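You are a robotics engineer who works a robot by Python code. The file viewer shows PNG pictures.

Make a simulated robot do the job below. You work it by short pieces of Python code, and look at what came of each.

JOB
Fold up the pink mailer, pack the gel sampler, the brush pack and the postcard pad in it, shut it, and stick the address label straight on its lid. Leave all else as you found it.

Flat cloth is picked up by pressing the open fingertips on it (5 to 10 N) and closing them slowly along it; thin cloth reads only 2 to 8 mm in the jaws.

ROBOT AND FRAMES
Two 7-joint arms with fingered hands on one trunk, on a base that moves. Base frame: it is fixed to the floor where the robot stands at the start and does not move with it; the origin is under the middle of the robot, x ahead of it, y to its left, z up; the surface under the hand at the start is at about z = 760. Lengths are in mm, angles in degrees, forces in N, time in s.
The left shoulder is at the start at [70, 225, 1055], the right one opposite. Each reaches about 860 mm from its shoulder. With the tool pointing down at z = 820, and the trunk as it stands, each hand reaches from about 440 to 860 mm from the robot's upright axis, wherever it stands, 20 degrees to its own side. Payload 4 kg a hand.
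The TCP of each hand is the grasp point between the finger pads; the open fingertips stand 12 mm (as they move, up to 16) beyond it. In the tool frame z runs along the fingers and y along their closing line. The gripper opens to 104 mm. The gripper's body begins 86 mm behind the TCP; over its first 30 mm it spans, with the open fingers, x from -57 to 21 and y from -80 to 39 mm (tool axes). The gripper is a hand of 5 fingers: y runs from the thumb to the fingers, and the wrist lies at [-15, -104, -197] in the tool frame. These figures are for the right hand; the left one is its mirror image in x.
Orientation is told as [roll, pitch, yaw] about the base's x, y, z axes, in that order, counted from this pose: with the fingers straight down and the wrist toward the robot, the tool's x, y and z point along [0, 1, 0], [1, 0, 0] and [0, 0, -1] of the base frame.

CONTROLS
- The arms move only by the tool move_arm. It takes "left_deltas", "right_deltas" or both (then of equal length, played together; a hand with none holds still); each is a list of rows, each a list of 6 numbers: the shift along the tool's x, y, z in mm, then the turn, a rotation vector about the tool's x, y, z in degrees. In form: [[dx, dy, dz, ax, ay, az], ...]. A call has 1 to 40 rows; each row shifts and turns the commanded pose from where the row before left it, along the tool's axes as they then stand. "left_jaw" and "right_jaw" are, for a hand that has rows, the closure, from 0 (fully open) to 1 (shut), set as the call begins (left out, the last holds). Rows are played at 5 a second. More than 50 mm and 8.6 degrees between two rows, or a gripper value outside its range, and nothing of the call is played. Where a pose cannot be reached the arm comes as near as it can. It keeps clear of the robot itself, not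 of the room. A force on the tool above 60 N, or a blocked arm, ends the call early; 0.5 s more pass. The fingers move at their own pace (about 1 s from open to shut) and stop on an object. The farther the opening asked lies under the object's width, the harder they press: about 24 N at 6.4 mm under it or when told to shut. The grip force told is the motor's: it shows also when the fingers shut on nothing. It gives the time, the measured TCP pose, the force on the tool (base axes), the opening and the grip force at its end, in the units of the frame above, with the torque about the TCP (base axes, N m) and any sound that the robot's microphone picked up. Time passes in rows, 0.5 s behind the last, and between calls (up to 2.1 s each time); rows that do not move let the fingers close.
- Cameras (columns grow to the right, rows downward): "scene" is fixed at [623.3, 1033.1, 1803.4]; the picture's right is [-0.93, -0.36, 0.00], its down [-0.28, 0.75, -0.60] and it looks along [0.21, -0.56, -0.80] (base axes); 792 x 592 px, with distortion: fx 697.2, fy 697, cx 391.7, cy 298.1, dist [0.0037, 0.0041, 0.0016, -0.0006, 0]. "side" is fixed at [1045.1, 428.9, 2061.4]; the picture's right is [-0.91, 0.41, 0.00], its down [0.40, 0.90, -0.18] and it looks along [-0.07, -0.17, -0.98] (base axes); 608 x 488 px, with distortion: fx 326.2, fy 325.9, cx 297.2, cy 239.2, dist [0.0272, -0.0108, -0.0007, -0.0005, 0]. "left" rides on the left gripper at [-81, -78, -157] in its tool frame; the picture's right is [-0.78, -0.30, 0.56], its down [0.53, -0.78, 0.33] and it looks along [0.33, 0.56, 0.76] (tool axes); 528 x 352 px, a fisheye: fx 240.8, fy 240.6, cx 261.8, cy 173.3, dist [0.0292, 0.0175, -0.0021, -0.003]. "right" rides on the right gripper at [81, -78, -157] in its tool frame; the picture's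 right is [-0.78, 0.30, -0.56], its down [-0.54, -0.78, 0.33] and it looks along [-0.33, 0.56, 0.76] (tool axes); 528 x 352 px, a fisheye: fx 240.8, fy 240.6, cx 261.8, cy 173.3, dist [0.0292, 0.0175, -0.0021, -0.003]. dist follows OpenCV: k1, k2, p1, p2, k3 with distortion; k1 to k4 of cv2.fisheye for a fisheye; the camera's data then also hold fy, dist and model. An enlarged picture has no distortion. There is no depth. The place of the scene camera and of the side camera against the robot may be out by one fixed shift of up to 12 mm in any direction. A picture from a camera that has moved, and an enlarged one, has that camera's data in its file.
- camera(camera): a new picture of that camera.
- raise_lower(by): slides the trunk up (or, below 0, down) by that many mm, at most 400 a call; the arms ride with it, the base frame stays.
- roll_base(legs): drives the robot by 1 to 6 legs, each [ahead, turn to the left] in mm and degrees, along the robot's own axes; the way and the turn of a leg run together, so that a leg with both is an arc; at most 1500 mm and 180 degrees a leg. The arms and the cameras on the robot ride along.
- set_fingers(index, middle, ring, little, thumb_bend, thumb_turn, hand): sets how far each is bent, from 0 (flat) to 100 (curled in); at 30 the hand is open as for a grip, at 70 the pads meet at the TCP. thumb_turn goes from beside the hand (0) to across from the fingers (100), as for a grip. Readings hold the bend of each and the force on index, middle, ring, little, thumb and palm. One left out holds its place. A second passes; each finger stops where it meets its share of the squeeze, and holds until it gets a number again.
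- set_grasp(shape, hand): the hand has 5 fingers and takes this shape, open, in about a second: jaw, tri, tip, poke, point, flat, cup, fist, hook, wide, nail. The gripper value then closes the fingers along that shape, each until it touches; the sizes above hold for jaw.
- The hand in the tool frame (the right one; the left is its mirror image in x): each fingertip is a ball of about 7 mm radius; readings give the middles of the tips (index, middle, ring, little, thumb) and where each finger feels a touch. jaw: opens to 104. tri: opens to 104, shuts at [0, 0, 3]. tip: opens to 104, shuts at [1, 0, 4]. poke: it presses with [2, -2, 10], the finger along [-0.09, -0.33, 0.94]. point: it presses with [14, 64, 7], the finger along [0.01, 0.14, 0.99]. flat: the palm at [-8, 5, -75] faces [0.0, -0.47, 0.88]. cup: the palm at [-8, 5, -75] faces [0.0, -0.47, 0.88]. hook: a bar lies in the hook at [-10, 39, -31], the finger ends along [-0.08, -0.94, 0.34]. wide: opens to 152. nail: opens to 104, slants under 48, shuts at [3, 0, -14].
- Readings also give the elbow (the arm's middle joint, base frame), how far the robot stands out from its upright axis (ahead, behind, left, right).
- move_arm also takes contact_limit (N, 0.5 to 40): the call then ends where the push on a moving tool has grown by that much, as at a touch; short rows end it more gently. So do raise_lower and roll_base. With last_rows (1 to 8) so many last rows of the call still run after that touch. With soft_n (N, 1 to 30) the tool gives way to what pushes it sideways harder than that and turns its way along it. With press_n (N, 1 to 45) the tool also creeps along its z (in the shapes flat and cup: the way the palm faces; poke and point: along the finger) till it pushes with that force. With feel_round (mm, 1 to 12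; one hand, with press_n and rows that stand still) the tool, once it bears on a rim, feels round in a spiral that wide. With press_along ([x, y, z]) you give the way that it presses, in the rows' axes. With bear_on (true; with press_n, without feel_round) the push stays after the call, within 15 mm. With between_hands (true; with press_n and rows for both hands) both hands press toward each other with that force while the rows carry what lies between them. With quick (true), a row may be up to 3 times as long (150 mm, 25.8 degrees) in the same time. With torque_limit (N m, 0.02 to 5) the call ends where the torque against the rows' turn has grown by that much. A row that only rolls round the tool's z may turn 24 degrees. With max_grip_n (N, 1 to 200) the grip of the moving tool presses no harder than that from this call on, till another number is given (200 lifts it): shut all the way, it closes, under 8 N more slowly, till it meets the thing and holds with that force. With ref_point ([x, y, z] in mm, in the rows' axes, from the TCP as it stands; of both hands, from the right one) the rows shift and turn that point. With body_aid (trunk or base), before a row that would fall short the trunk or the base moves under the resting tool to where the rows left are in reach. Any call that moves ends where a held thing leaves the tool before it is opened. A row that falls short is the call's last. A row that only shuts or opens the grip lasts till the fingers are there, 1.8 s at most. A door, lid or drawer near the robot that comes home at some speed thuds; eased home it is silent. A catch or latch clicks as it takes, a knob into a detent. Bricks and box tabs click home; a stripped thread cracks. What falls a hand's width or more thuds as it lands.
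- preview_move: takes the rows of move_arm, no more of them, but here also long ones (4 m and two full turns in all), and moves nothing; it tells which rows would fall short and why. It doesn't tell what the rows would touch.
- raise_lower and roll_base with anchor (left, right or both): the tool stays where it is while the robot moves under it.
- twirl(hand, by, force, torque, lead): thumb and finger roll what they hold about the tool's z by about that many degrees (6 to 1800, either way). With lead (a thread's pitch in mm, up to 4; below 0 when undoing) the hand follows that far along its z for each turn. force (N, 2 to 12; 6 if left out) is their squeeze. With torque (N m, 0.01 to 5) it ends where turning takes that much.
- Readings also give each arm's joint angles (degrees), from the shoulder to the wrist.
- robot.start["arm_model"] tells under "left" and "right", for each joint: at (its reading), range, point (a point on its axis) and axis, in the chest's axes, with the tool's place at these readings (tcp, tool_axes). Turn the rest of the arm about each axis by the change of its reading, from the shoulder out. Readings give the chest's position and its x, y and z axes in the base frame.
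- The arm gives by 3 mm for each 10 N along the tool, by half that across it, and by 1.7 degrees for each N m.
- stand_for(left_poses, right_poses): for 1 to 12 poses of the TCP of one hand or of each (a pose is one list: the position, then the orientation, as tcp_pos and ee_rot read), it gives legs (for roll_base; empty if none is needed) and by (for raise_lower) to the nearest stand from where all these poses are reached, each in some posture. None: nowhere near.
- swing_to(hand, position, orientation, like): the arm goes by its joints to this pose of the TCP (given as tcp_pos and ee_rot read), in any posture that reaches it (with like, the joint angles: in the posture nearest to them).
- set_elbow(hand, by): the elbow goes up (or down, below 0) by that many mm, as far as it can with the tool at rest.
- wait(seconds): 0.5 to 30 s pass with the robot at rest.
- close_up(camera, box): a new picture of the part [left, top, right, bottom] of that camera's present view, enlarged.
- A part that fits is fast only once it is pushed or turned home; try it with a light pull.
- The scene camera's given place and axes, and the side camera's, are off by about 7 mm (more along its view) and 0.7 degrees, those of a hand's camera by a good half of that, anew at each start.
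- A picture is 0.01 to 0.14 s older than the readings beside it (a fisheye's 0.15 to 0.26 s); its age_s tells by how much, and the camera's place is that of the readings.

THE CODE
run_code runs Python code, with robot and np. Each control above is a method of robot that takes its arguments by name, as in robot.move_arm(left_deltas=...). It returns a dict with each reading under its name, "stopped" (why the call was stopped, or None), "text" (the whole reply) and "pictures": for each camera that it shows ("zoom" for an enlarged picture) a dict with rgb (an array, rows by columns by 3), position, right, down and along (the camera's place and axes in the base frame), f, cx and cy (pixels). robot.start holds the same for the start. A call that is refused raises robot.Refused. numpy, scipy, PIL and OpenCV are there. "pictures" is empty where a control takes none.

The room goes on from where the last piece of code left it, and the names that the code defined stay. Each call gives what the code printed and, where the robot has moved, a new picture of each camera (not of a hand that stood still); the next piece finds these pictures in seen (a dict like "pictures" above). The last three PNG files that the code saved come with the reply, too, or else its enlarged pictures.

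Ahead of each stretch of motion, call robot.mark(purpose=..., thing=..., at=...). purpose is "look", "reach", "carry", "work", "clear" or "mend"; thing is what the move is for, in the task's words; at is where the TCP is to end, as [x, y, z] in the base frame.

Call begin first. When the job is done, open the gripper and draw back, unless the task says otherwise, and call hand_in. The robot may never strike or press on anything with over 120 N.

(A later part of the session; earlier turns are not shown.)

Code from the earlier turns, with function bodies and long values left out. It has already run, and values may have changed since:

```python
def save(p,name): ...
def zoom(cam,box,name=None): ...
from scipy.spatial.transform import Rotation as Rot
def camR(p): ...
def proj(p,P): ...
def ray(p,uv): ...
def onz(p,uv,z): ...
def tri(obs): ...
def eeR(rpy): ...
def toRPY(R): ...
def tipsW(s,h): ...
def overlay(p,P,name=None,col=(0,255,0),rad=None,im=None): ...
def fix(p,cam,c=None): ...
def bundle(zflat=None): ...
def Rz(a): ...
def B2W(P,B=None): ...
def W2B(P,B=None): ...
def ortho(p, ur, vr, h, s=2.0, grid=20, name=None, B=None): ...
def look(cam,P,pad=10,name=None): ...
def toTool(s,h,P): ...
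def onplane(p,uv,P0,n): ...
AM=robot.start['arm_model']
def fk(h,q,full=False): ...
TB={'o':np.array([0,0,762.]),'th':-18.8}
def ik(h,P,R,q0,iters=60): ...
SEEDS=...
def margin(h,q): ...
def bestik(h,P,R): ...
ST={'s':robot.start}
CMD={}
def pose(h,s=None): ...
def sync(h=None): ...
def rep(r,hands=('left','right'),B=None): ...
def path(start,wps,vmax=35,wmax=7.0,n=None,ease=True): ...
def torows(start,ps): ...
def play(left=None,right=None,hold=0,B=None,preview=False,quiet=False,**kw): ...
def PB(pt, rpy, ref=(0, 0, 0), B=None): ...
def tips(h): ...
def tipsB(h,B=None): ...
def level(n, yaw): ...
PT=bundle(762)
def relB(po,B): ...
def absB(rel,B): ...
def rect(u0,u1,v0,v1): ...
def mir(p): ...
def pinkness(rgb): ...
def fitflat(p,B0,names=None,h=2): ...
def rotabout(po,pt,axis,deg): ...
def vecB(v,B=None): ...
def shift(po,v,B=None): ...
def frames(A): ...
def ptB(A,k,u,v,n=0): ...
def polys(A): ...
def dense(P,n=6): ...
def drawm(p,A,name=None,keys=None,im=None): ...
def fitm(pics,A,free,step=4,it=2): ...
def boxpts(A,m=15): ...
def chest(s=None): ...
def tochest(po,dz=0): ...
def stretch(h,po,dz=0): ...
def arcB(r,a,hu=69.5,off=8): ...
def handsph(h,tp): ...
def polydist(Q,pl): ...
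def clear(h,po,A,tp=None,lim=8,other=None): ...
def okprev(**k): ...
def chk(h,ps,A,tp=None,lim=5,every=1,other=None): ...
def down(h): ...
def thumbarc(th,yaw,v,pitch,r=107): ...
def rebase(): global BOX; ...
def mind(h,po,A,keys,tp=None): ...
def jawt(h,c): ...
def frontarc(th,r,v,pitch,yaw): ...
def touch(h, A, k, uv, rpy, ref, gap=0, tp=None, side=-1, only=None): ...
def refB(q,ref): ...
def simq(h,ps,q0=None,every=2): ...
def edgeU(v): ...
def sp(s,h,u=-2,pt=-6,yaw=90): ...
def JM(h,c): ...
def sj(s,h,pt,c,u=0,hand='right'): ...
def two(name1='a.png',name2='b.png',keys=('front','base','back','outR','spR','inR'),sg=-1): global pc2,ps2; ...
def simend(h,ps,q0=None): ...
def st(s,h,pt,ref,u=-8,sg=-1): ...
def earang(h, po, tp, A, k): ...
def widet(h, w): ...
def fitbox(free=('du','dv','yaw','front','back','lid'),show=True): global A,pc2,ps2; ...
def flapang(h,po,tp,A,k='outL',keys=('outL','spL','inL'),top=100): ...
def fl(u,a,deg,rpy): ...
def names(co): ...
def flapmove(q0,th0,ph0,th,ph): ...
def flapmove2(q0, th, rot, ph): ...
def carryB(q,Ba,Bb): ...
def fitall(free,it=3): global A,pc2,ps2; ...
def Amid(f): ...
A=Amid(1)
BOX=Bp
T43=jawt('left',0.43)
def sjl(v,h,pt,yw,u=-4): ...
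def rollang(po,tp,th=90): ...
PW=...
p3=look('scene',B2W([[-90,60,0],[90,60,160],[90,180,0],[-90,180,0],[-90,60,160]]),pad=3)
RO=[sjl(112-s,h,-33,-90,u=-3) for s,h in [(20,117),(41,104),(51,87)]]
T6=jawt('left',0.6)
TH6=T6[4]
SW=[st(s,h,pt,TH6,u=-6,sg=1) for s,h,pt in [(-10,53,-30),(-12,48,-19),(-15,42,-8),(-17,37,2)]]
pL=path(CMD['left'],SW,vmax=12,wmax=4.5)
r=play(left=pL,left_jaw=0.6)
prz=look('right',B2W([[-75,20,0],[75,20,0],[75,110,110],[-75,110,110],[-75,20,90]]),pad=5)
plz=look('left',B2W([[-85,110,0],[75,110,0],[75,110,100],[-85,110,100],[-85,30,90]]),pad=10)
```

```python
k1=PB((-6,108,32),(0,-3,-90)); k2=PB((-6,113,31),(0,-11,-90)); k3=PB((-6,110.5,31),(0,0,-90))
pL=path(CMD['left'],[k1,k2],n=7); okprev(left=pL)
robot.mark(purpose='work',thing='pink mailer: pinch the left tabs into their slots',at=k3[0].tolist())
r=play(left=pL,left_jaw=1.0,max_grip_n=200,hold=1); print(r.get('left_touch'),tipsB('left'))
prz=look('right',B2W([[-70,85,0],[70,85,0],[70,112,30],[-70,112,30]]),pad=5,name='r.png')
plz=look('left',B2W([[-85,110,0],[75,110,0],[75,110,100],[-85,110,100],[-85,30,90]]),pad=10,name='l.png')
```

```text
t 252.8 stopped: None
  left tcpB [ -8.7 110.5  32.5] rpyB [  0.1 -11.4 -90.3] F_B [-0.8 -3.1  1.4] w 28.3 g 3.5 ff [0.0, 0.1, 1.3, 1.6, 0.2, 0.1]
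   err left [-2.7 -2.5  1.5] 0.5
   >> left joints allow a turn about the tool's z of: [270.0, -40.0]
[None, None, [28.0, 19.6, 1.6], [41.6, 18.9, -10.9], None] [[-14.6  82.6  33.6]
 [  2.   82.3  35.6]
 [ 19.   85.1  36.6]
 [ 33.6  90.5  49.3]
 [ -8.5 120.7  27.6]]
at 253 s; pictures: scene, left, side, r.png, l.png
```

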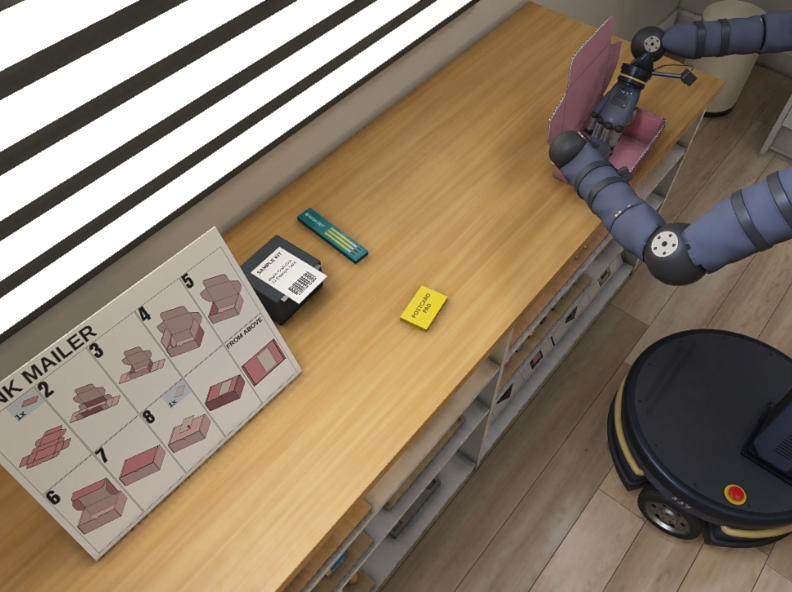

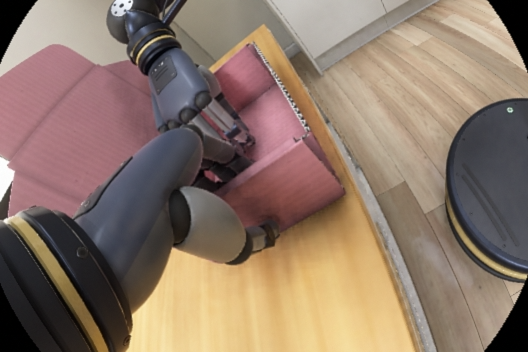

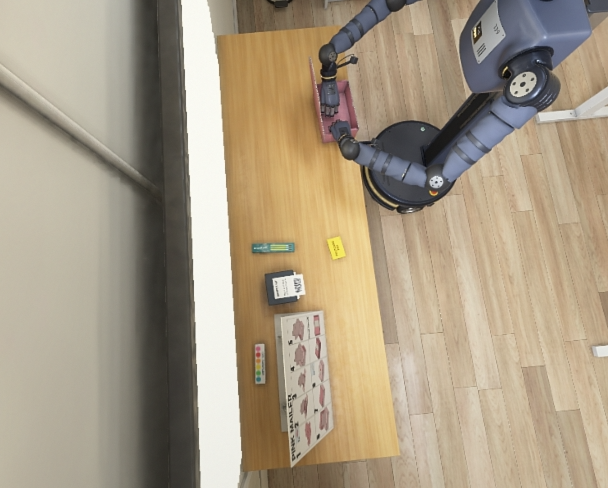

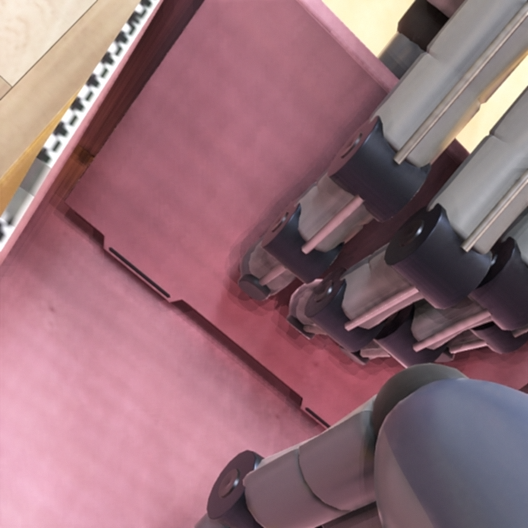

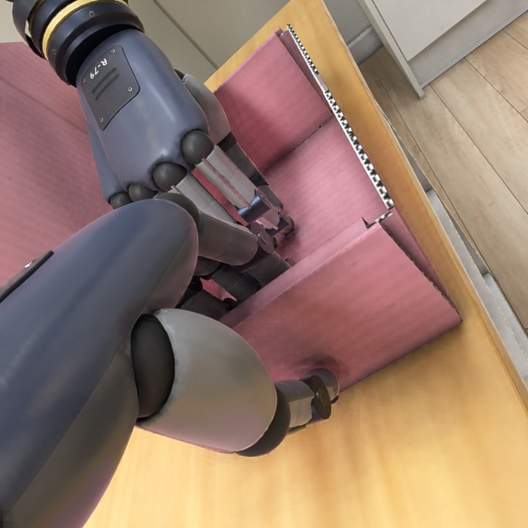

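```python
r=play(left=[CMD['left']]*4,left_jaw=1.0); print(r.get('left_touch'),tipsB('left'),r['left_bend'])
prz=look('right',B2W([[-70,85,0],[70,85,0],[70,112,30],[-70,112,30]]),pad=5,name='r.png')
plz=look('left',B2W([[-85,110,0],[75,110,0],[75,110,100],[-85,110,100],[-85,30,90]]),pad=10,name='l.png')
```

```text
t 254.1 stopped: None
  left tcpB [ -7.9 113.5  30.8] rpyB [  0.1 -11.3 -90. ] F_B [-0.8  4.2  0.1] w 20.9 g 23.6 ff [7.4, 2.7, 2.0, 0.7, 16.5, 0.0]
   left_mean force [-0.38, 1.57, 0.14]
   right_mean force [-0.55, 1.22, 15.19]
   err left [-1.9  0.5 -0.2] 0.3
   >> left joints allow a turn about the tool's z of: [270.0, -40.0]
[[-6.3, 15.8, 1.9], [10.8, 15.8, 2.5], [26.1, 15.4, -1.6], [42.3, 17.1, -11.6], [-1.6, 0.2, 1.9]] [[-13.4  93.2  32.4]
 [  3.6  92.4  32.9]
 [ 19.4  93.1  35.6]
 [ 32.7  94.3  46.8]
 [ -9.  118.8  29.1]] [61.0, 60.0, 60.0, 60.0, 75.0, 100.0]
at 255 s; pictures: scene, left, side, r.png, l.png
```

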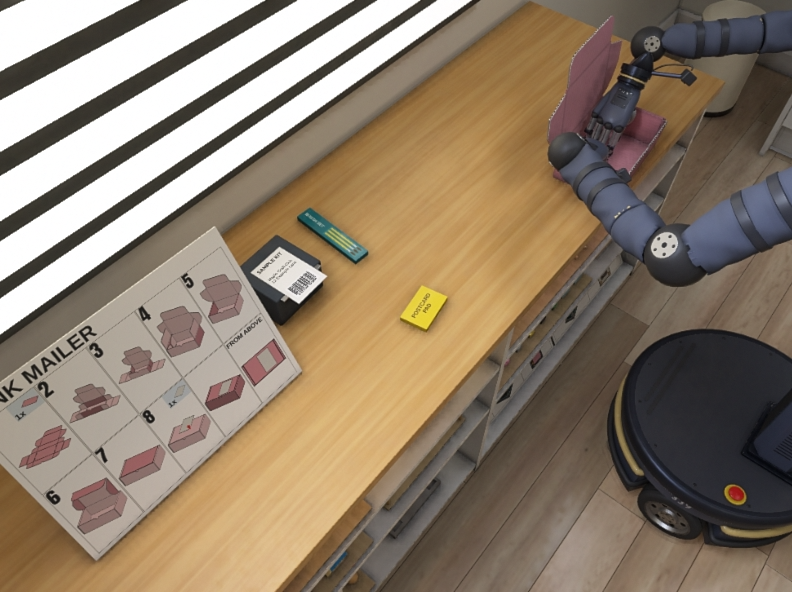

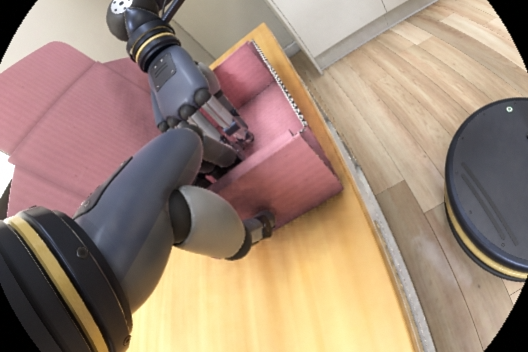

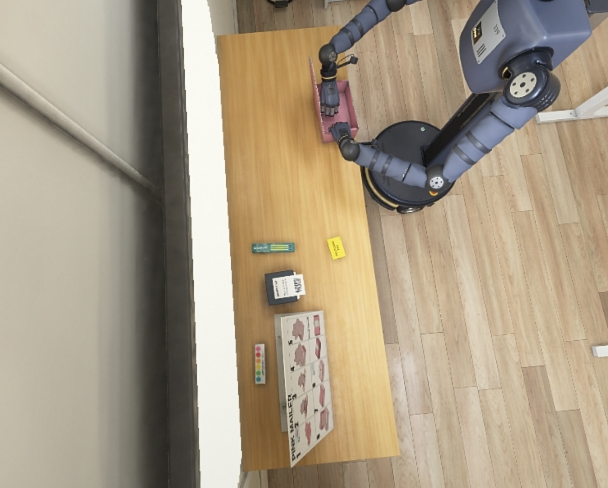

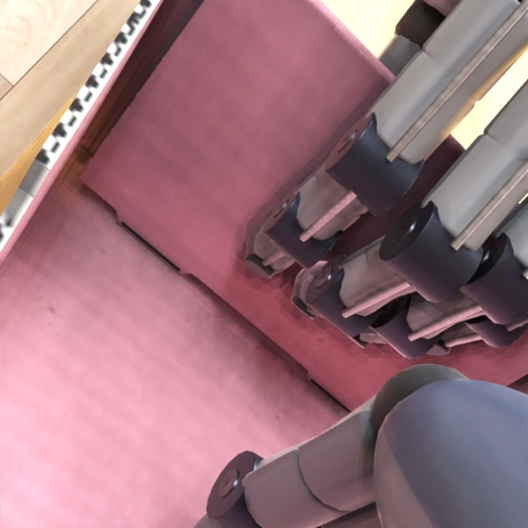

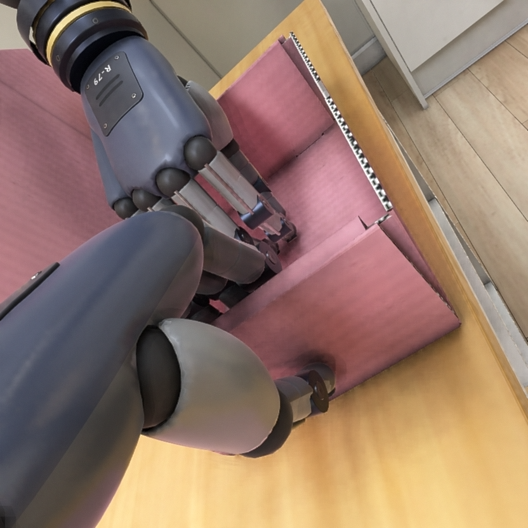

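```python
k=shift(CMD['left'],(0,7.5,0)); pL=path(CMD['left'],[k],n=4,ease=False)
r=play(left=pL,left_jaw=1.0,hold=2); print(r.get('left_touch'),tipsB('left'),r['left_bend'])
prz=look('right',B2W([[-70,85,0],[70,85,0],[70,112,30],[-70,112,30]]),pad=5,name='r.png')
plz=look('left',B2W([[-85,110,0],[75,110,0],[75,110,100],[-85,110,100],[-85,30,90]]),pad=10,name='l.png')
```

```text
t 256.5 stopped: None
  left tcpB [ -8.2 116.7  31.1] rpyB [ -0.2 -11.2 -90.4] F_B [ 0.9 -4.9  0. ] w 14.0 g 24.3 ff [9.8, 3.8, 3.0, 2.1, 14.2, 0.1]
   left_mean force [0.5, -4.58, 0.36]
   right_mean force [-0.94, 1.63, 16.2]
   err left [-2.2 -3.8  0.1] 0.5
   >> left joints allow a turn about the tool's z of: [270.0, -40.0]
[[-5.9, 13.5, 2.3], [11.0, 14.1, 0.8], [27.2, 13.8, -1.6], [41.5, 16.6, -13.2], [0.9, 3.8, 1.8]] [[-14.3  98.5  31.6]
 [  2.5  97.9  33.7]
 [ 19.5  98.2  34.8]
 [ 32.8  98.5  47.7]
 [ -7.9 117.1  29.8]] [62.0, 62.0, 61.0, 61.0, 73.0, 100.0]
at 257 s; pictures: scene, left, side, r.png, l.png
```

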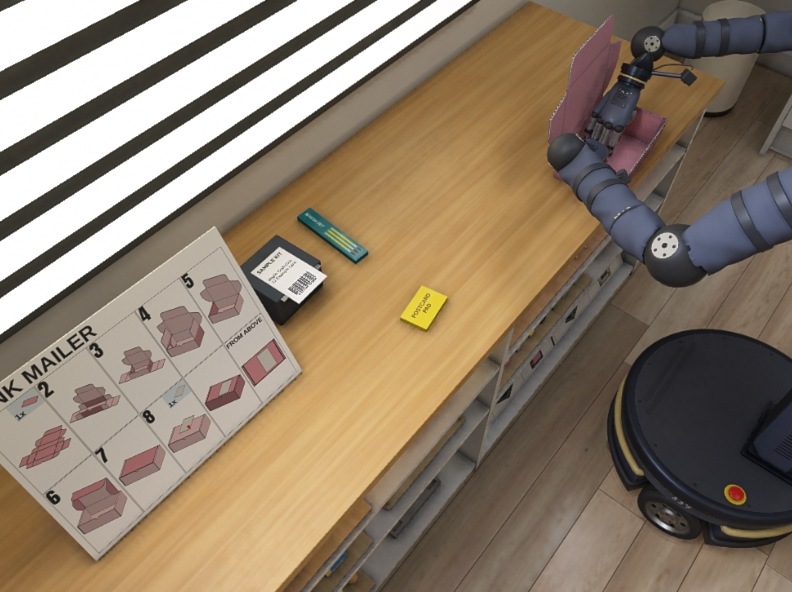

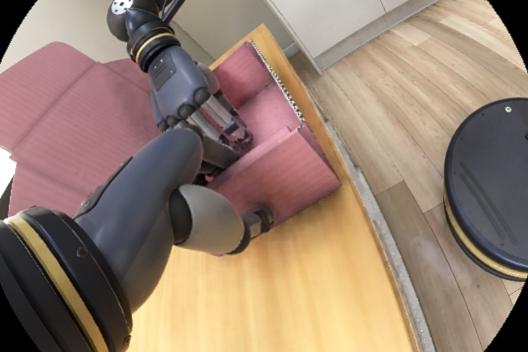

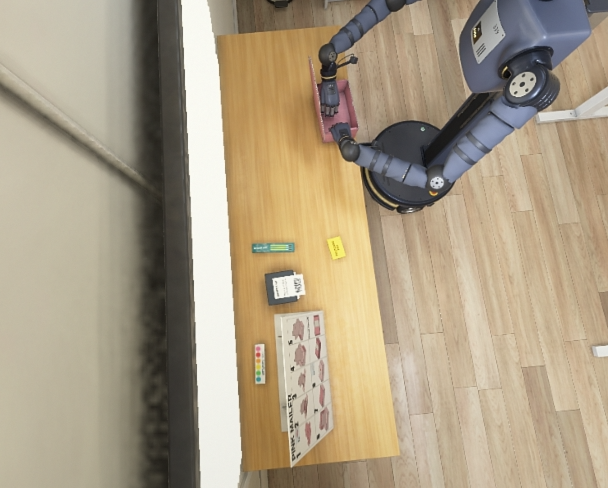

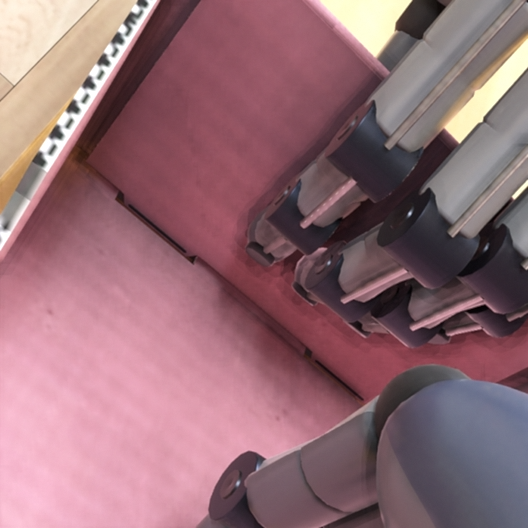

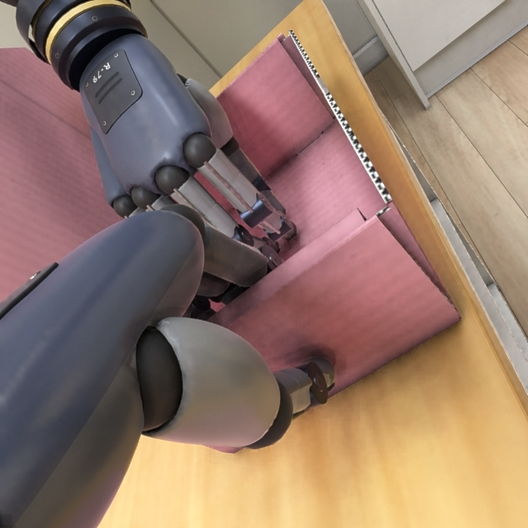

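```python
print({k:np.round(W2B(np.array(v),TB),1).tolist() for k,v in PT.items()})
pg=look('side',B2W([[940,860,0],[1090,860,0],[1090,1060,0],[940,1060,0]],TB),pad=3,name='g.png')
pk=look('side',B2W([[740,480,0],[1120,480,0],[1120,1330,0],[740,1330,0]],TB),pad=3,name='k.png')
pk2=fix(zoom('scene',[0,180,400,592],'k2.png'),'scene')
```

```text
{'slotL1': [743.4, 157.2, 2.5], 'slotL2': [671.3, 168.6, 2.5], 'slotR1': [711.6, -53.4, 2.5], 'flapLfar': [792.9, 308.2, 2.3], 'flapLnear': [669.3, 326.7, 2.7], 'flapRfar': [711.4, -212.5, 2.4], 'flapRnear': [589.2, -192.3, 2.5], 'cFL': [639.0, 178.6, 2.3], 'padA': [714.9, 517.2, 10.4], 'padB': [661.8, 507.2, 11.1], 'padC': [647.2, 589.9, 11.4], 'padD': [700.0, 599.4, 11.1], 'labA': [940.8, 655.0, 74.2], 'labB': [827.9, 649.4, 74.2], 'labC': [824.0, 724.5, 74.4], 'labD': [936.9, 730.6, 74.7], 'brA': [1015.0, 504.8, 10.1], 'brB': [846.8, 517.2, 9.6], 'brC': [849.1, 552.3, 11.0], 'brD': [1017.5, 540.4, 10.3]}
at 257 s; pictures: g.png, k.png, k2.png
```

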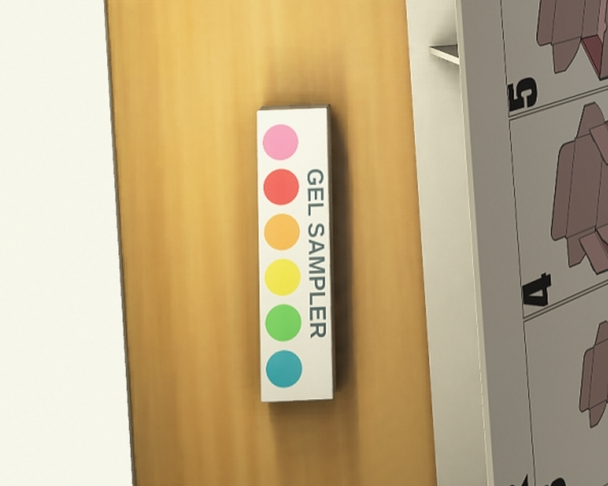

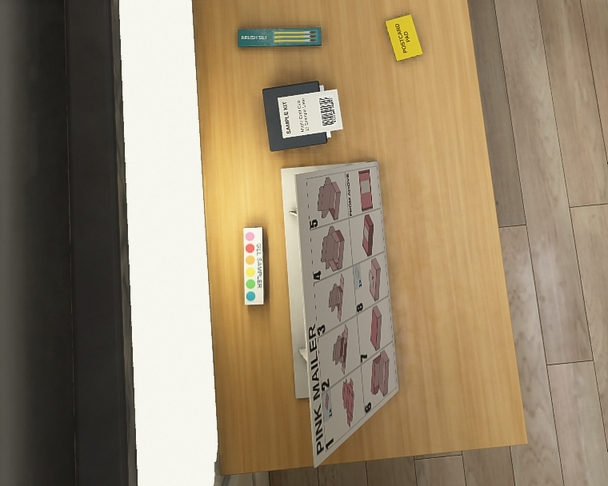

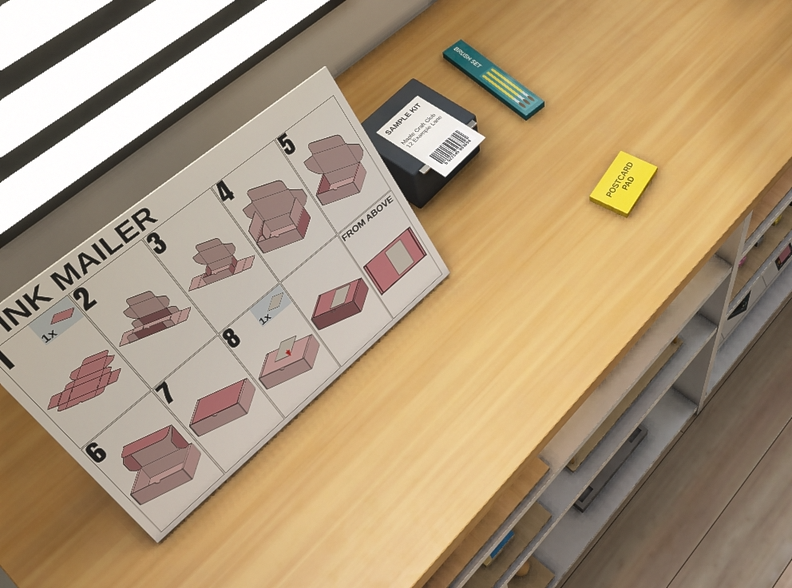

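```python
X,e=tri([(pk,(300,175)),(pk2,(326,66))]); print('card top right',W2B(X,TB),e); CT=W2B(X,TB)
X,e=tri([(pk,(377,162)),(pk2,(450,274))]); print('card bottom right',W2B(X,TB),e)
X,e=tri([(pk,(399,391)),(pk2,(160,541))]); print('card bottom left',W2B(X,TB),e)
print('top left',W2B(onz(pk,(317,466),760+CT[2]),TB))
print('foot',[np.round(W2B(onz(pk,p,765),TB),1).tolist() for p in [(281,168),(295,399)]])
for h in (15,25,35): print(h,[np.round(W2B(onz(pg,p,760+h),TB)[0],1).tolist() for p in [(257,110),(326,108),(333,398),(261,401)]])
print('base edge',[np.round(W2B(onz(pg,p,760),TB)[0],1).tolist() for p in [(262,105),(330,104),(337,392)]])
print('table back',[np.round(W2B(onz(pg,p,760),TB)[0],1).tolist() for p in [(104,0),(133,485)]])
print('side cam TB',W2B(pg['position'],TB),'scene',W2B(pk2['position'],TB))
print('gusset',[np.round(W2B(onz(pg,p,765),TB)[0],1).tolist() for p in [(430,46)]])
pw=fix(zoom('scene',[0,0,560,420],'w.png'),'scene')
ps=fix(zoom('side',[100,0,330,488],'s.png'),'side')
```

```text
card top right [902.6 792.  271.1] [1.6, 1.6]
card bottom right [760.7 793.4   3. ] [1.2, 1.2]
card bottom left [ 765.5 1208.1    8.8] [1.8, 1.8]
top left [[ 913.2 1202.2  271.1]]
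foot [[[950.9, 787.8, 5.0]], [[959.5, 1206.7, 5.0]]]
15 [[1030.8, 893.0, 15.0], [995.9, 895.3, 15.0], [1003.1, 1033.7, 15.0], [1038.9, 1031.7, 15.0]]
25 [[1029.4, 891.8, 25.0], [994.8, 894.1, 25.0], [1002.0, 1031.4, 25.0], [1037.4, 1029.4, 25.0]]
35 [[1028.0, 890.5, 35.0], [993.7, 892.8, 35.0], [1000.8, 1029.0, 35.0], [1036.0, 1027.1, 35.0]]
base edge [[1030.2, 892.6, 0.0], [995.4, 895.4, 0.0], [1002.7, 1034.5, 0.0]]
table back [[1107.7, 832.8, 0.0], [1107.6, 1068.5, 0.0]]
side cam TB [ 851.   736.1 1304.8] scene [ 256.1 1176.5 1041.2]
gusset [[941.5, 871.1, 5.0]]
at 257 s; pictures: w.png, s.png
```

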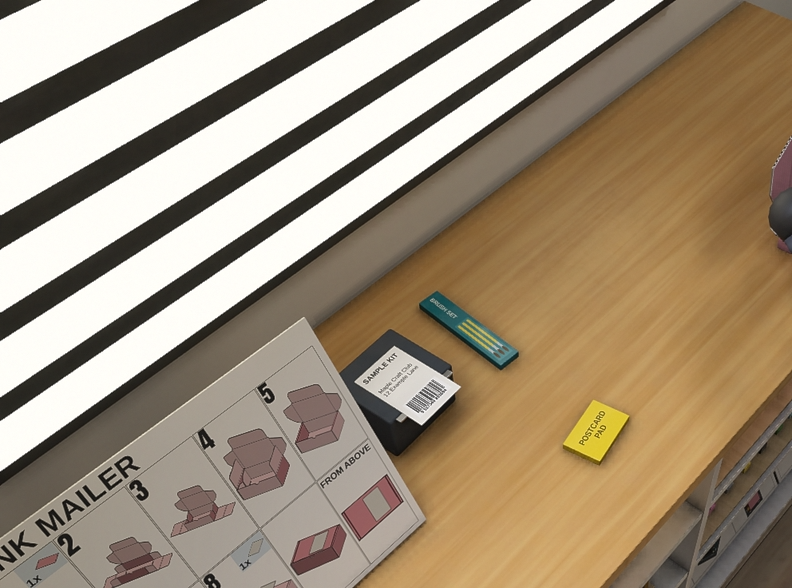

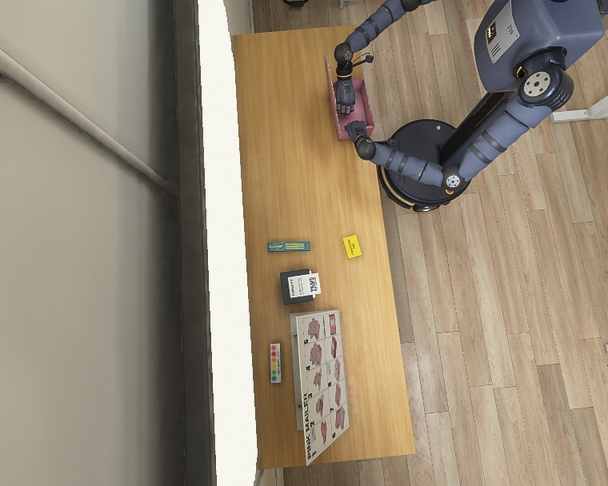

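```python
p_,r_0,pts_,axs_=fk('left',np.array(ST['s']['left_joint angles']),True); print(np.round(pts_), np.linalg.norm(pts_[3]-pts_[1]),np.linalg.norm(pts_[5]-pts_[3]))
print(len(SEEDS), AM['right']['range'])
```

```text
[[  70.  155.    0.]
 [  70.  225.    0.]
 [ 119.  273.  -72.]
 [ 247.  370. -238.]
 [ 336.  331. -265.]
 [ 513.  219. -293.]
 [ 516.  178. -329.]] 330.57975173180785 310.65002177151837
6 [[-66.0, 170.0], [-23.0, 147.0], [-147.0, 147.0], [2.0, 144.0], [-164.0, 164.0], [-115.0, 115.0], [-172.0, 172.0]]
at 257 s; pictures: none, as the robot has not moved
```

```python
def planedist(X,P):
    P=np.array(P,float); e1=P[1]-P[0]; e1/=np.linalg.norm(e1); n=np.cross(e1,P[-1]-P[0]); n/=np.linalg.norm(n); M=np.c_[e1,np.cross(n,e1),n]
    return polydist((X-P[0])@M,((P-P[0])@M)[:,:2])
def boxdist(X,lo,hi): return np.linalg.norm(np.maximum(np.maximum(np.array(lo)-X,X-np.array(hi)),0),axis=1)
CARD=[(764,790,0),(768,1210,0),(912,1206,273),(906,790,273)]
ENV={'card':lambda X:planedist(X,CARD)-6,'gusset':lambda X:planedist(X,[(770,871,0),(945,871,0),(880,871,215)])-3,'foot':lambda X:boxdist(X,(762,787,0),(958,1208,6)),
     'disp':lambda X:np.minimum(boxdist(X,(843,620,0),(968,742,77)),boxdist(X,(822,648,70),(940,732,77))),'wall':lambda X:1100-X[:,0],
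     'table':lambda X:boxdist(X,(541,-465,-760),(1107,1320,0))-np.where((X[:,2]<0)&(X[:,0]>541),-X[:,2],0)}
def envclear(X,rr,nm,skip=(),lim=30):
    out={}
    for k,f in ENV.items():
        d=f(X)-rr
        for i in np.nonzero(d<lim)[0]:
            key=nm[i]+'/'+k
            if not any(s in key for s in skip): out[key]=min(out.get(key,99),round(float(d[i])))
    return dict(sorted(out.items(),key=lambda kv:kv[1]))
def armsph(S,E,Wr):
    X=np.vstack([np.linspace(S,E,8),np.linspace(E,Wr,9)]); return X,np.r_[np.full(8,60.),np.linspace(55,42,9)],['upper']*8+['fore']*9
def elbows(S,Wr,sw):
    d=Wr-S; L=np.linalg.norm(d)
    if L>628: return None
    a=(330.6**2-310.7**2+L*L)/(2*L); r=np.sqrt(330.6**2-a*a); d=d/L; dn=np.array([0,0,-1.])-d*(-d[2]); dn/=np.linalg.norm(dn); lf=np.cross(dn,d)*-1
    lf=np.cross([0,0,1.],d); lf/=np.linalg.norm(lf)
    return S+a*d+r*(np.cos(np.radians(sw))*dn+np.sin(np.radians(sw))*lf)
GEL=np.array([1016.5,962.,0]); GELA=-3.0
def gelpose(s,rho,yw,pt,hh):
    Rm=Rz(GELA+yw)@Rot.from_rotvec([rho,0,0],degrees=True).as_matrix()@eeR((0,pt,0))
    return GEL+Rz(GELA)@np.array([0,s,0.])+[0,0,hh],Rm
print(gelpose(0,40,0,0,10)[1]@np.array([0,0,-197.]))
res=[]
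for h in ('left','right'):
  tp=jawt(h,0.45); C,rr,nm=handsph(h,tp); keep=np.array([not(x.startswith(('ring','little','middle')) and not x.endswith('P')) for x in nm]); C=C[keep];rr=rr[keep];nm=list(np.array(nm)[keep])
  sg=1 if h=='left' else -1
  for s in (0,-25,-45):
    best=[]
    for rho in (25,35,45,55):
      for yw in (0,12):
        for pt in (0,10):
          P,Rm=gelpose(s,rho,yw,pt,12); X=P+C@Rm.T; c1=envclear(X,rr,nm,skip=('T/table','M/table'),lim=60); m1=min(c1.values())
          Wr=P+Rm@np.array([15*sg,-104,-197.])
          for su,sv in [(u,v) for u in (340,420,480) for v in (400,475,550,625)]:
            for sz in (250,400):
              S=np.array([su,sv,sz],float)
              for sw in (-120,-90,-60,-30,0,30,60,90,120):
                E=elbows(S,Wr,sw)
                if E is None: break
                c2=envclear(*armsph(S,E,Wr),lim=60); m2=min(list(c2.values())+[60])
                best.append((min(m1,m2),m1,m2,rho,yw,pt,su,sv,sz,sw,round(np.linalg.norm(Wr-S)),list(c1)[0],list(c2)[:1]))
    best.sort(key=lambda x:(-x[0],-x[1]-x[2])); print(h,s)
    seen_=set()
    for b in best:
        if (b[3],np.sign(b[9])) not in seen_: seen_.add((b[3],np.sign(b[9]))); print('   ',b)
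        if len(seen_)>6: break
```

```text
[  -6.6 -126.5  150.9]
left 0
    (8, 8, 25, 45, 12, 10, 480, 550, 250, -90, 563, 'cam/disp', ['fore/card'])
    (5, 5, 40, 55, 12, 10, 480, 475, 250, -120, 595, 'cam/disp', ['fore/card'])
    (5, 15, 5, 35, 12, 10, 480, 550, 250, -60, 571, 'middleP/wall', ['fore/card'])
    (4, 5, 4, 55, 12, 10, 480, 550, 400, 0, 605, 'cam/disp', ['fore/card'])
    (0, 8, 0, 45, 12, 10, 480, 475, 250, 0, 601, 'cam/disp', ['fore/card'])
    (-5, 5, -5, 55, 12, 10, 480, 475, 250, 30, 595, 'cam/disp', ['fore/disp'])
    (-19, 16, -19, 25, 12, 10, 480, 625, 250, -60, 544, 'thumbT/foot', ['fore/card'])
left -25
    (14, 14, 15, 35, 12, 10, 480, 550, 250, -60, 557, 'thumbT/foot', ['fore/card'])
    (0, 0, 30, 55, 12, 10, 420, 550, 250, -120, 602, 'cam/disp', ['fore/disp'])
    (0, 0, 30, 55, 12, 10, 480, 475, 400, 0, 626, 'cam/disp', ['fore/disp'])
    (0, 0, 24, 55, 12, 10, 480, 400, 250, 60, 622, 'cam/disp', ['fore/card'])
    (-1, -1, 40, 45, 12, 10, 480, 550, 250, -90, 550, 'cam/disp', ['fore/card'])
    (-1, -1, 8, 45, 12, 10, 480, 475, 400, 0, 624, 'cam/disp', ['fore/card'])
    (-2, -1, -2, 45, 12, 10, 480, 475, 400, 30, 624, 'cam/disp', ['fore/card'])
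left -45
    (13, 13, 25, 35, 12, 10, 480, 475, 250, -60, 585, 'thumbT/foot', ['fore/card'])
    (3, 13, 3, 35, 12, 10, 480, 475, 250, 0, 585, 'thumbT/foot', ['fore/disp'])
    (0, 13, 0, 25, 12, 10, 480, 550, 250, -60, 557, 'thumbT/foot', ['fore/card'])
    (-1, -1, 27, 55, 12, 10, 420, 475, 250, -120, 623, 'cam/disp', ['fore/disp'])
    (-1, -1, 27, 55, 12, 10, 480, 400, 250, 120, 609, 'cam/disp', ['fore/disp'])
    (-1, -1, 27, 55, 12, 10, 480, 475, 400, 0, 616, 'cam/disp', ['fore/disp'])
    (-2, -2, 48, 45, 12, 10, 480, 475, 250, -90, 575, 'cam/disp', ['fore/card'])
right 0
    (11, 11, 20, 35, 12, 10, 480, 550, 250, -90, 564, 'littleP/table', ['fore/card'])
    (5, 5, 26, 45, 12, 0, 480, 475, 250, -90, 570, 'littleP/table', ['fore/card'])
    (0, 0, 1, 45, 0, 10, 480, 400, 250, 0, 621, 'littleP/table', ['fore/card'])
    (-1, 14, -1, 25, 12, 10, 480, 550, 250, -60, 573, 'middleP/wall', ['fore/card'])
    (-3, 5, -3, 45, 12, 0, 480, 400, 250, 30, 616, 'littleP/table', ['fore/card'])
    (-5, 11, -5, 35, 12, 10, 480, 475, 250, 0, 603, 'littleP/table', ['fore/card'])
    (-7, -7, 9, 55, 12, 0, 420, 550, 250, -120, 584, 'littleP/table', ['fore/disp'])
right -25
    (13, 13, 15, 35, 12, 0, 480, 475, 250, -60, 562, 'thumbT/foot', ['fore/card'])
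    (10, 14, 10, 25, 12, 10, 480, 550, 250, -60, 559, 'thumbT/foot', ['fore/card'])
    (5, 5, 29, 45, 12, 0, 480, 400, 250, -120, 599, 'littleP/table', ['fore/disp'])
    (5, 5, 14, 45, 12, 0, 480, 475, 400, 0, 603, 'littleP/table', ['fore/card'])
    (3, 11, 3, 35, 12, 10, 480, 475, 400, 0, 625, 'littleP/table', ['fore/card'])
    (1, 5, 1, 45, 12, 0, 420, 475, 250, 30, 606, 'littleP/table', ['fore/card'])
    (-6, 11, -6, 35, 12, 10, 480, 475, 400, 30, 625, 'littleP/table', ['fore/card'])
right -45
    (13, 13, 21, 25, 12, 10, 480, 550, 250, -60, 548, 'thumbT/foot', ['fore/card'])
    (12, 12, 24, 35, 12, 0, 480, 475, 250, -90, 549, 'thumbT/foot', ['fore/card'])
    (11, 11, 20, 35, 12, 10, 480, 400, 250, 0, 619, 'littleP/table', ['fore/disp'])
    (11, 11, 18, 35, 12, 10, 480, 400, 250, 30, 619, 'littleP/table', ['fore/card'])
    (5, 5, 23, 45, 12, 0, 340, 625, 250, -90, 618, 'littleP/table', ['fore/disp'])
    (5, 5, 22, 45, 12, 0, 480, 475, 400, 0, 593, 'littleP/table', ['fore/disp'])
    (5, 5, 15, 45, 12, 0, 480, 475, 400, 30, 593, 'littleP/table', ['fore/card'])
at 257 s; pictures: none, as the robot has not moved
```

```python
A.update(outL=90,spL=90,inL=89,feL=90,beL=90)
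PC=np.array([0,9.5,2.]); pc_=W2B(pose('left')[0]+pose('left')[1]@PC); print(pc_)
l0=PB((-6,108.3,pc_[2]+0.3),(0,-2,-90),PC)
Bn={'o':B2W((650,170,0),TB),'th':TB['th']-5}
l1=carryB(l0,BOX,Bn); print(round(stretch('left',l1)))
sync('right')
u1=shift(CMD['right'],(-8,0,75)); u2=shift(CMD['right'],(-50,-20,135))
pR=path(CMD['right'],[u1,u2],n=8); pL=path(CMD['left'],[l0],n=5)+[l0]*2+path(l0,[l1],n=11)
chk('right',pR,A,lim=3); print(simend('left',pL)); okprev(left=pL,right=pR)
robot.mark(purpose='carry',thing='pink mailer: slide it nearer to the goods',at=l1[0].tolist())
r=play(left=pL,right=pR,B=Bn)
if not r['stopped']: BOX=Bn
fitall(['du','dv','yaw','front','back','lid']); rebase(); sync('right'); print(tipsB('left'))
```

```text
[ -8.3 107.   31. ]
597
(True, 36, [46, 34, -49, 50, -85, 79, 83])
t 261.0 stopped: None
  left tcpB [ -7.2 116.   33.3] rpyB [  0.1  -2.5 -90.1] F_B [-0.2  0.9 -0.8] w 12.8 g 24.0 ff [10.5, 3.6, 1.5, 0.0, 15.6, 0.0]
  right tcpB [ -46.1 -249.5  138.4] rpyB [-0.1  0.2 99.6] F_B [ 0.1 -0.2  0. ] w 20.8 g 0.0 ff [0.0, 0.0, 0.0, 0.1, 0.1, 0.0]
   err left [-1.2 -1.9  0.3] 0.5
   err right [ -1.9  -0.7 -10.4] 0.3
   >> left joints allow a turn about the tool's z of: [40.0, -60.0]
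   >> right joints allow a turn about the tool's z of: [130.0, -140.0]
{'pitch': 0.0, 'dh': 0.0, 'du': 6.3, 'front': 86.6, 'dv': -4.3, 'yaw': 3.7, 'back': 82.1, 'lid': 2.7, 'outL': 90.0, 'outR': 91.0, 'duR': 2.9, 'feR': 89.0, 'beR': 89.0, 'spR': 90.0, 'inR': 88.0, 'beL': 90.0, 'feL': 90.0, 'roll': 0.0, 'spL': 90.0, 'inL': 89.0}
BOX TB [655.9 165.1   0. ] -1.29
[[-12.8 103.3  31. ]
 [  3.8 102.6  32.7]
 [ 20.9 102.2  34.6]
 [ 35.  101.5  45.7]
 [ -5.4 121.6  32.1]]
at 261 s; pictures: scene, right, left, side, a.png, b.png
```

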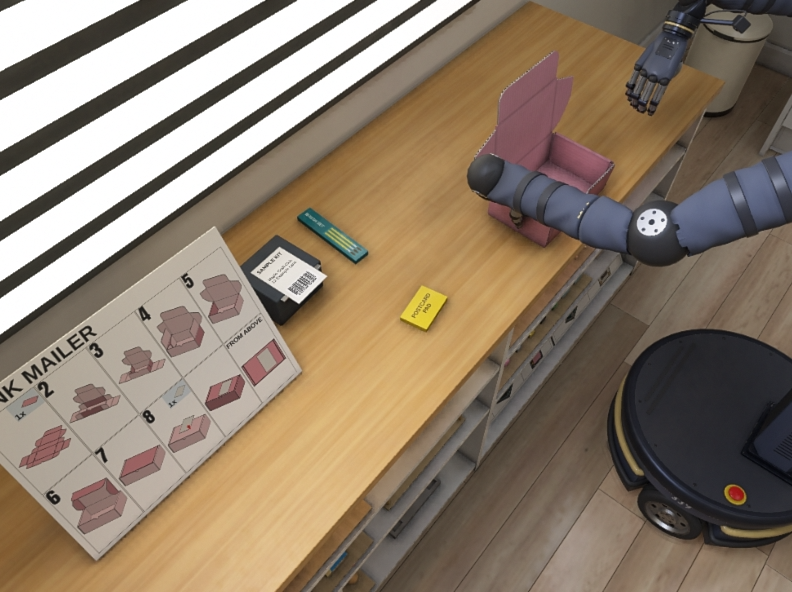

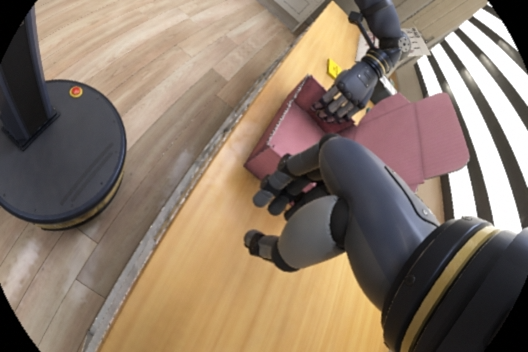

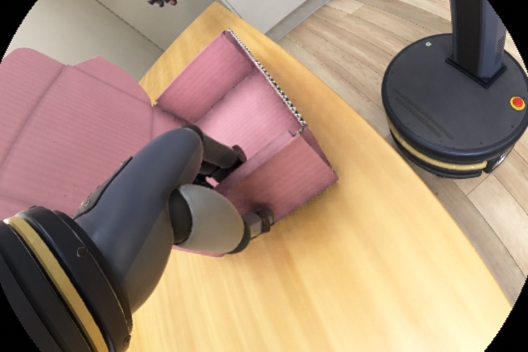

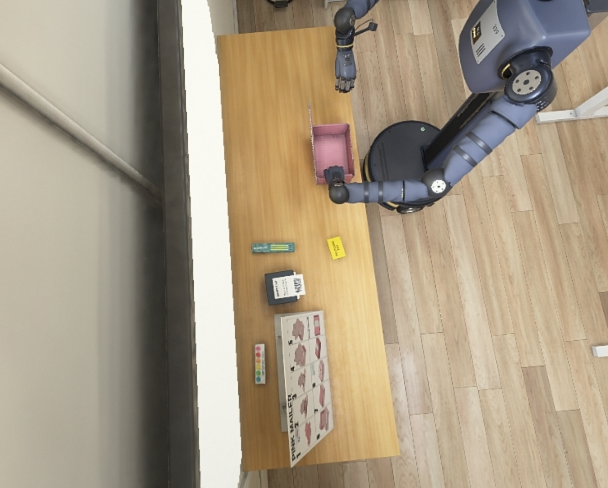

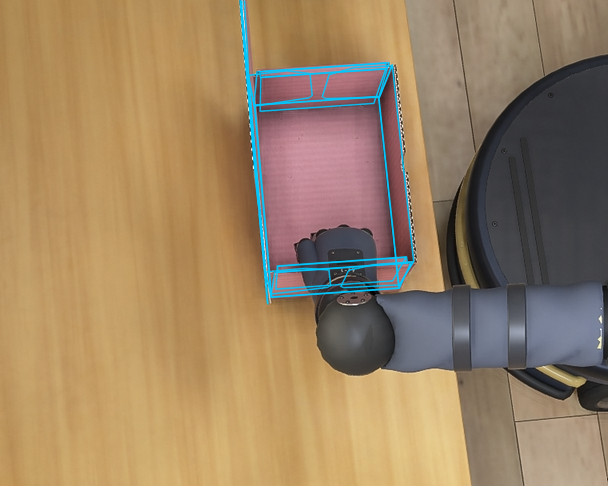

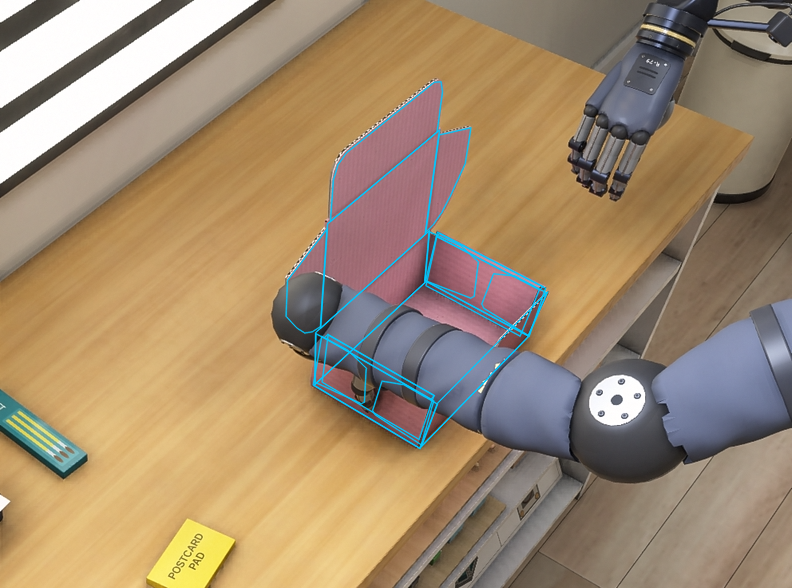

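```python
pc_=W2B(pose('left')[0]+pose('left')[1]@PC); print(pc_)
prz=look('right',B2W([[-70,85,0],[70,85,0],[70,112,30],[-70,112,30]]),pad=3,name='r0.png')
q=PB((-6,pc_[1]+1,33),(0,0,-90))
robot.mark(purpose='work',thing='pink mailer: press the left side tabs home',at=q[0].tolist())
r=play(left=path(CMD['left'],[q],n=3,ease=False),left_jaw=0.8,hold=1); print(tipsB('left'))
prz=look('right',B2W([[-70,85,0],[70,85,0],[70,112,30],[-70,112,30]]),pad=3,name='r.png')
plz=look('left',B2W([[-85,110,0],[75,110,0],[75,110,100],[-85,110,100],[-85,30,90]]),pad=10); drawm(plz,A,'l.png',keys=('outL','spL','inL','front'));
```

```text
[ -6.4 111.4  31.7]
t 262.3 stopped: None
  left tcpB [ -6.2 110.2  32.7] rpyB [  0.   -0.6 -90.1] F_B [ 0.2 -1.   0. ] w 15.4 g 0.0 ff [0.9, 0.9, 0.0, 0.0, 1.5, 0.1]
   err left [-0.2 -2.2 -0.3] 0.6
   >> left joints allow a turn about the tool's z of: [60.0, -60.0]
[[-12.6  93.5  30.5]
 [  4.9  94.3  29.7]
 [ 21.5  93.4  32.7]
 [ 36.3  90.8  45.9]
 [ -6.8 116.5  32. ]]
at 263 s; pictures: scene, left, side, r0.png, r.png, l.png
```

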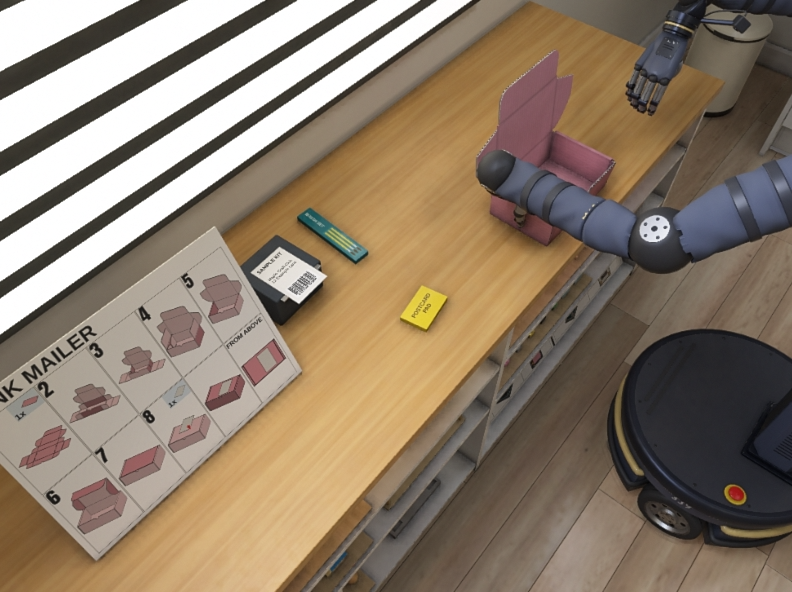

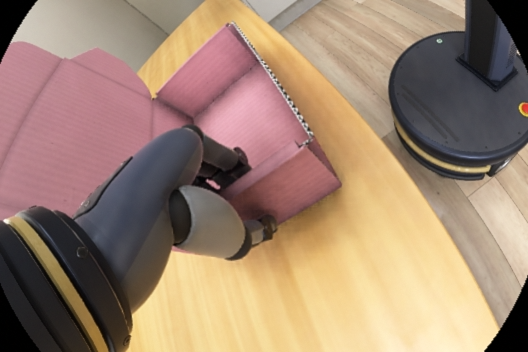

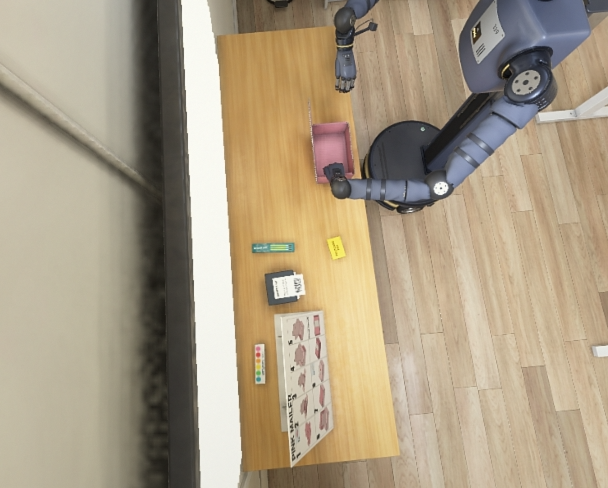

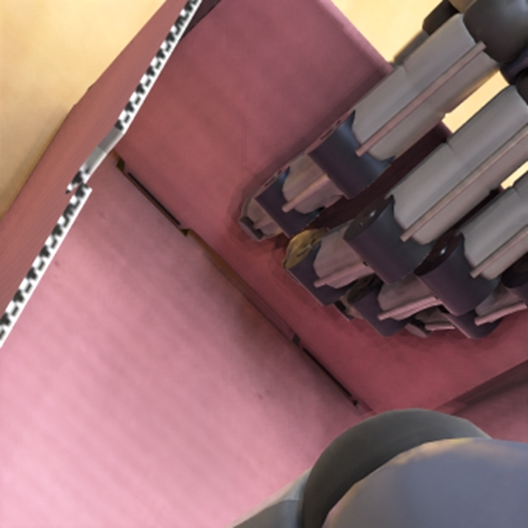

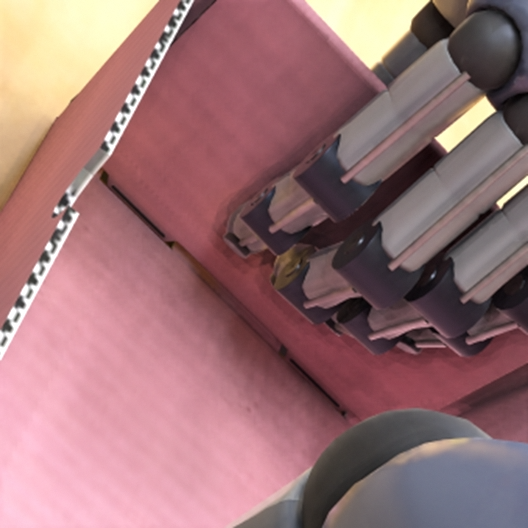

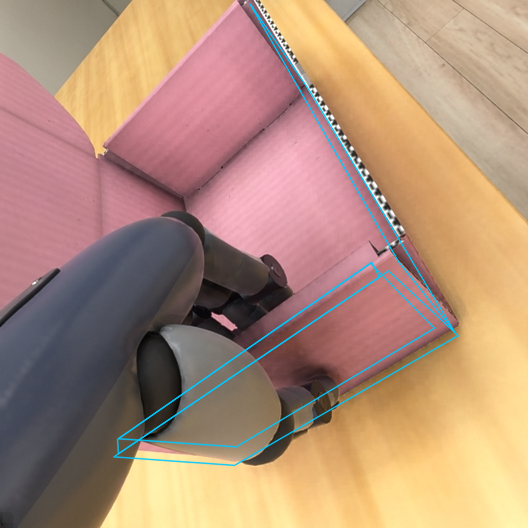

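```python
print(ST['s']['left_fingertips'],ST['s'].get('left_touch'),ST['s']['left_bend'])
prz=look('right',B2W([[-58,95,0],[-10,95,0],[-10,108,10],[-58,108,10]]),pad=2,name='r.png')
plz=look('left',B2W([[-80,115,65],[-40,115,65],[-40,98,82],[-80,98,82]]),pad=6,name='l.png')
psz=look('side',B2W([[-85,80,0],[85,80,0],[85,125,80],[-85,125,80]]),pad=4,name='s.png')
```

```text
[[-6.4, 16.6, 2.4], [11.1, 15.8, 3.2], [27.7, 16.7, 0.2], [42.5, 19.4, -13.0], [-0.6, -6.4, 0.6]] [[-7.1, 9.7, 2.8], [10.7, 9.7, 3.5], None, None, [0.5, 0.8, 1.2]] [63.0, 64.0, 63.0, 63.0, 65.0, 100.0]
at 266 s; pictures: r.png, l.png, s.png
```

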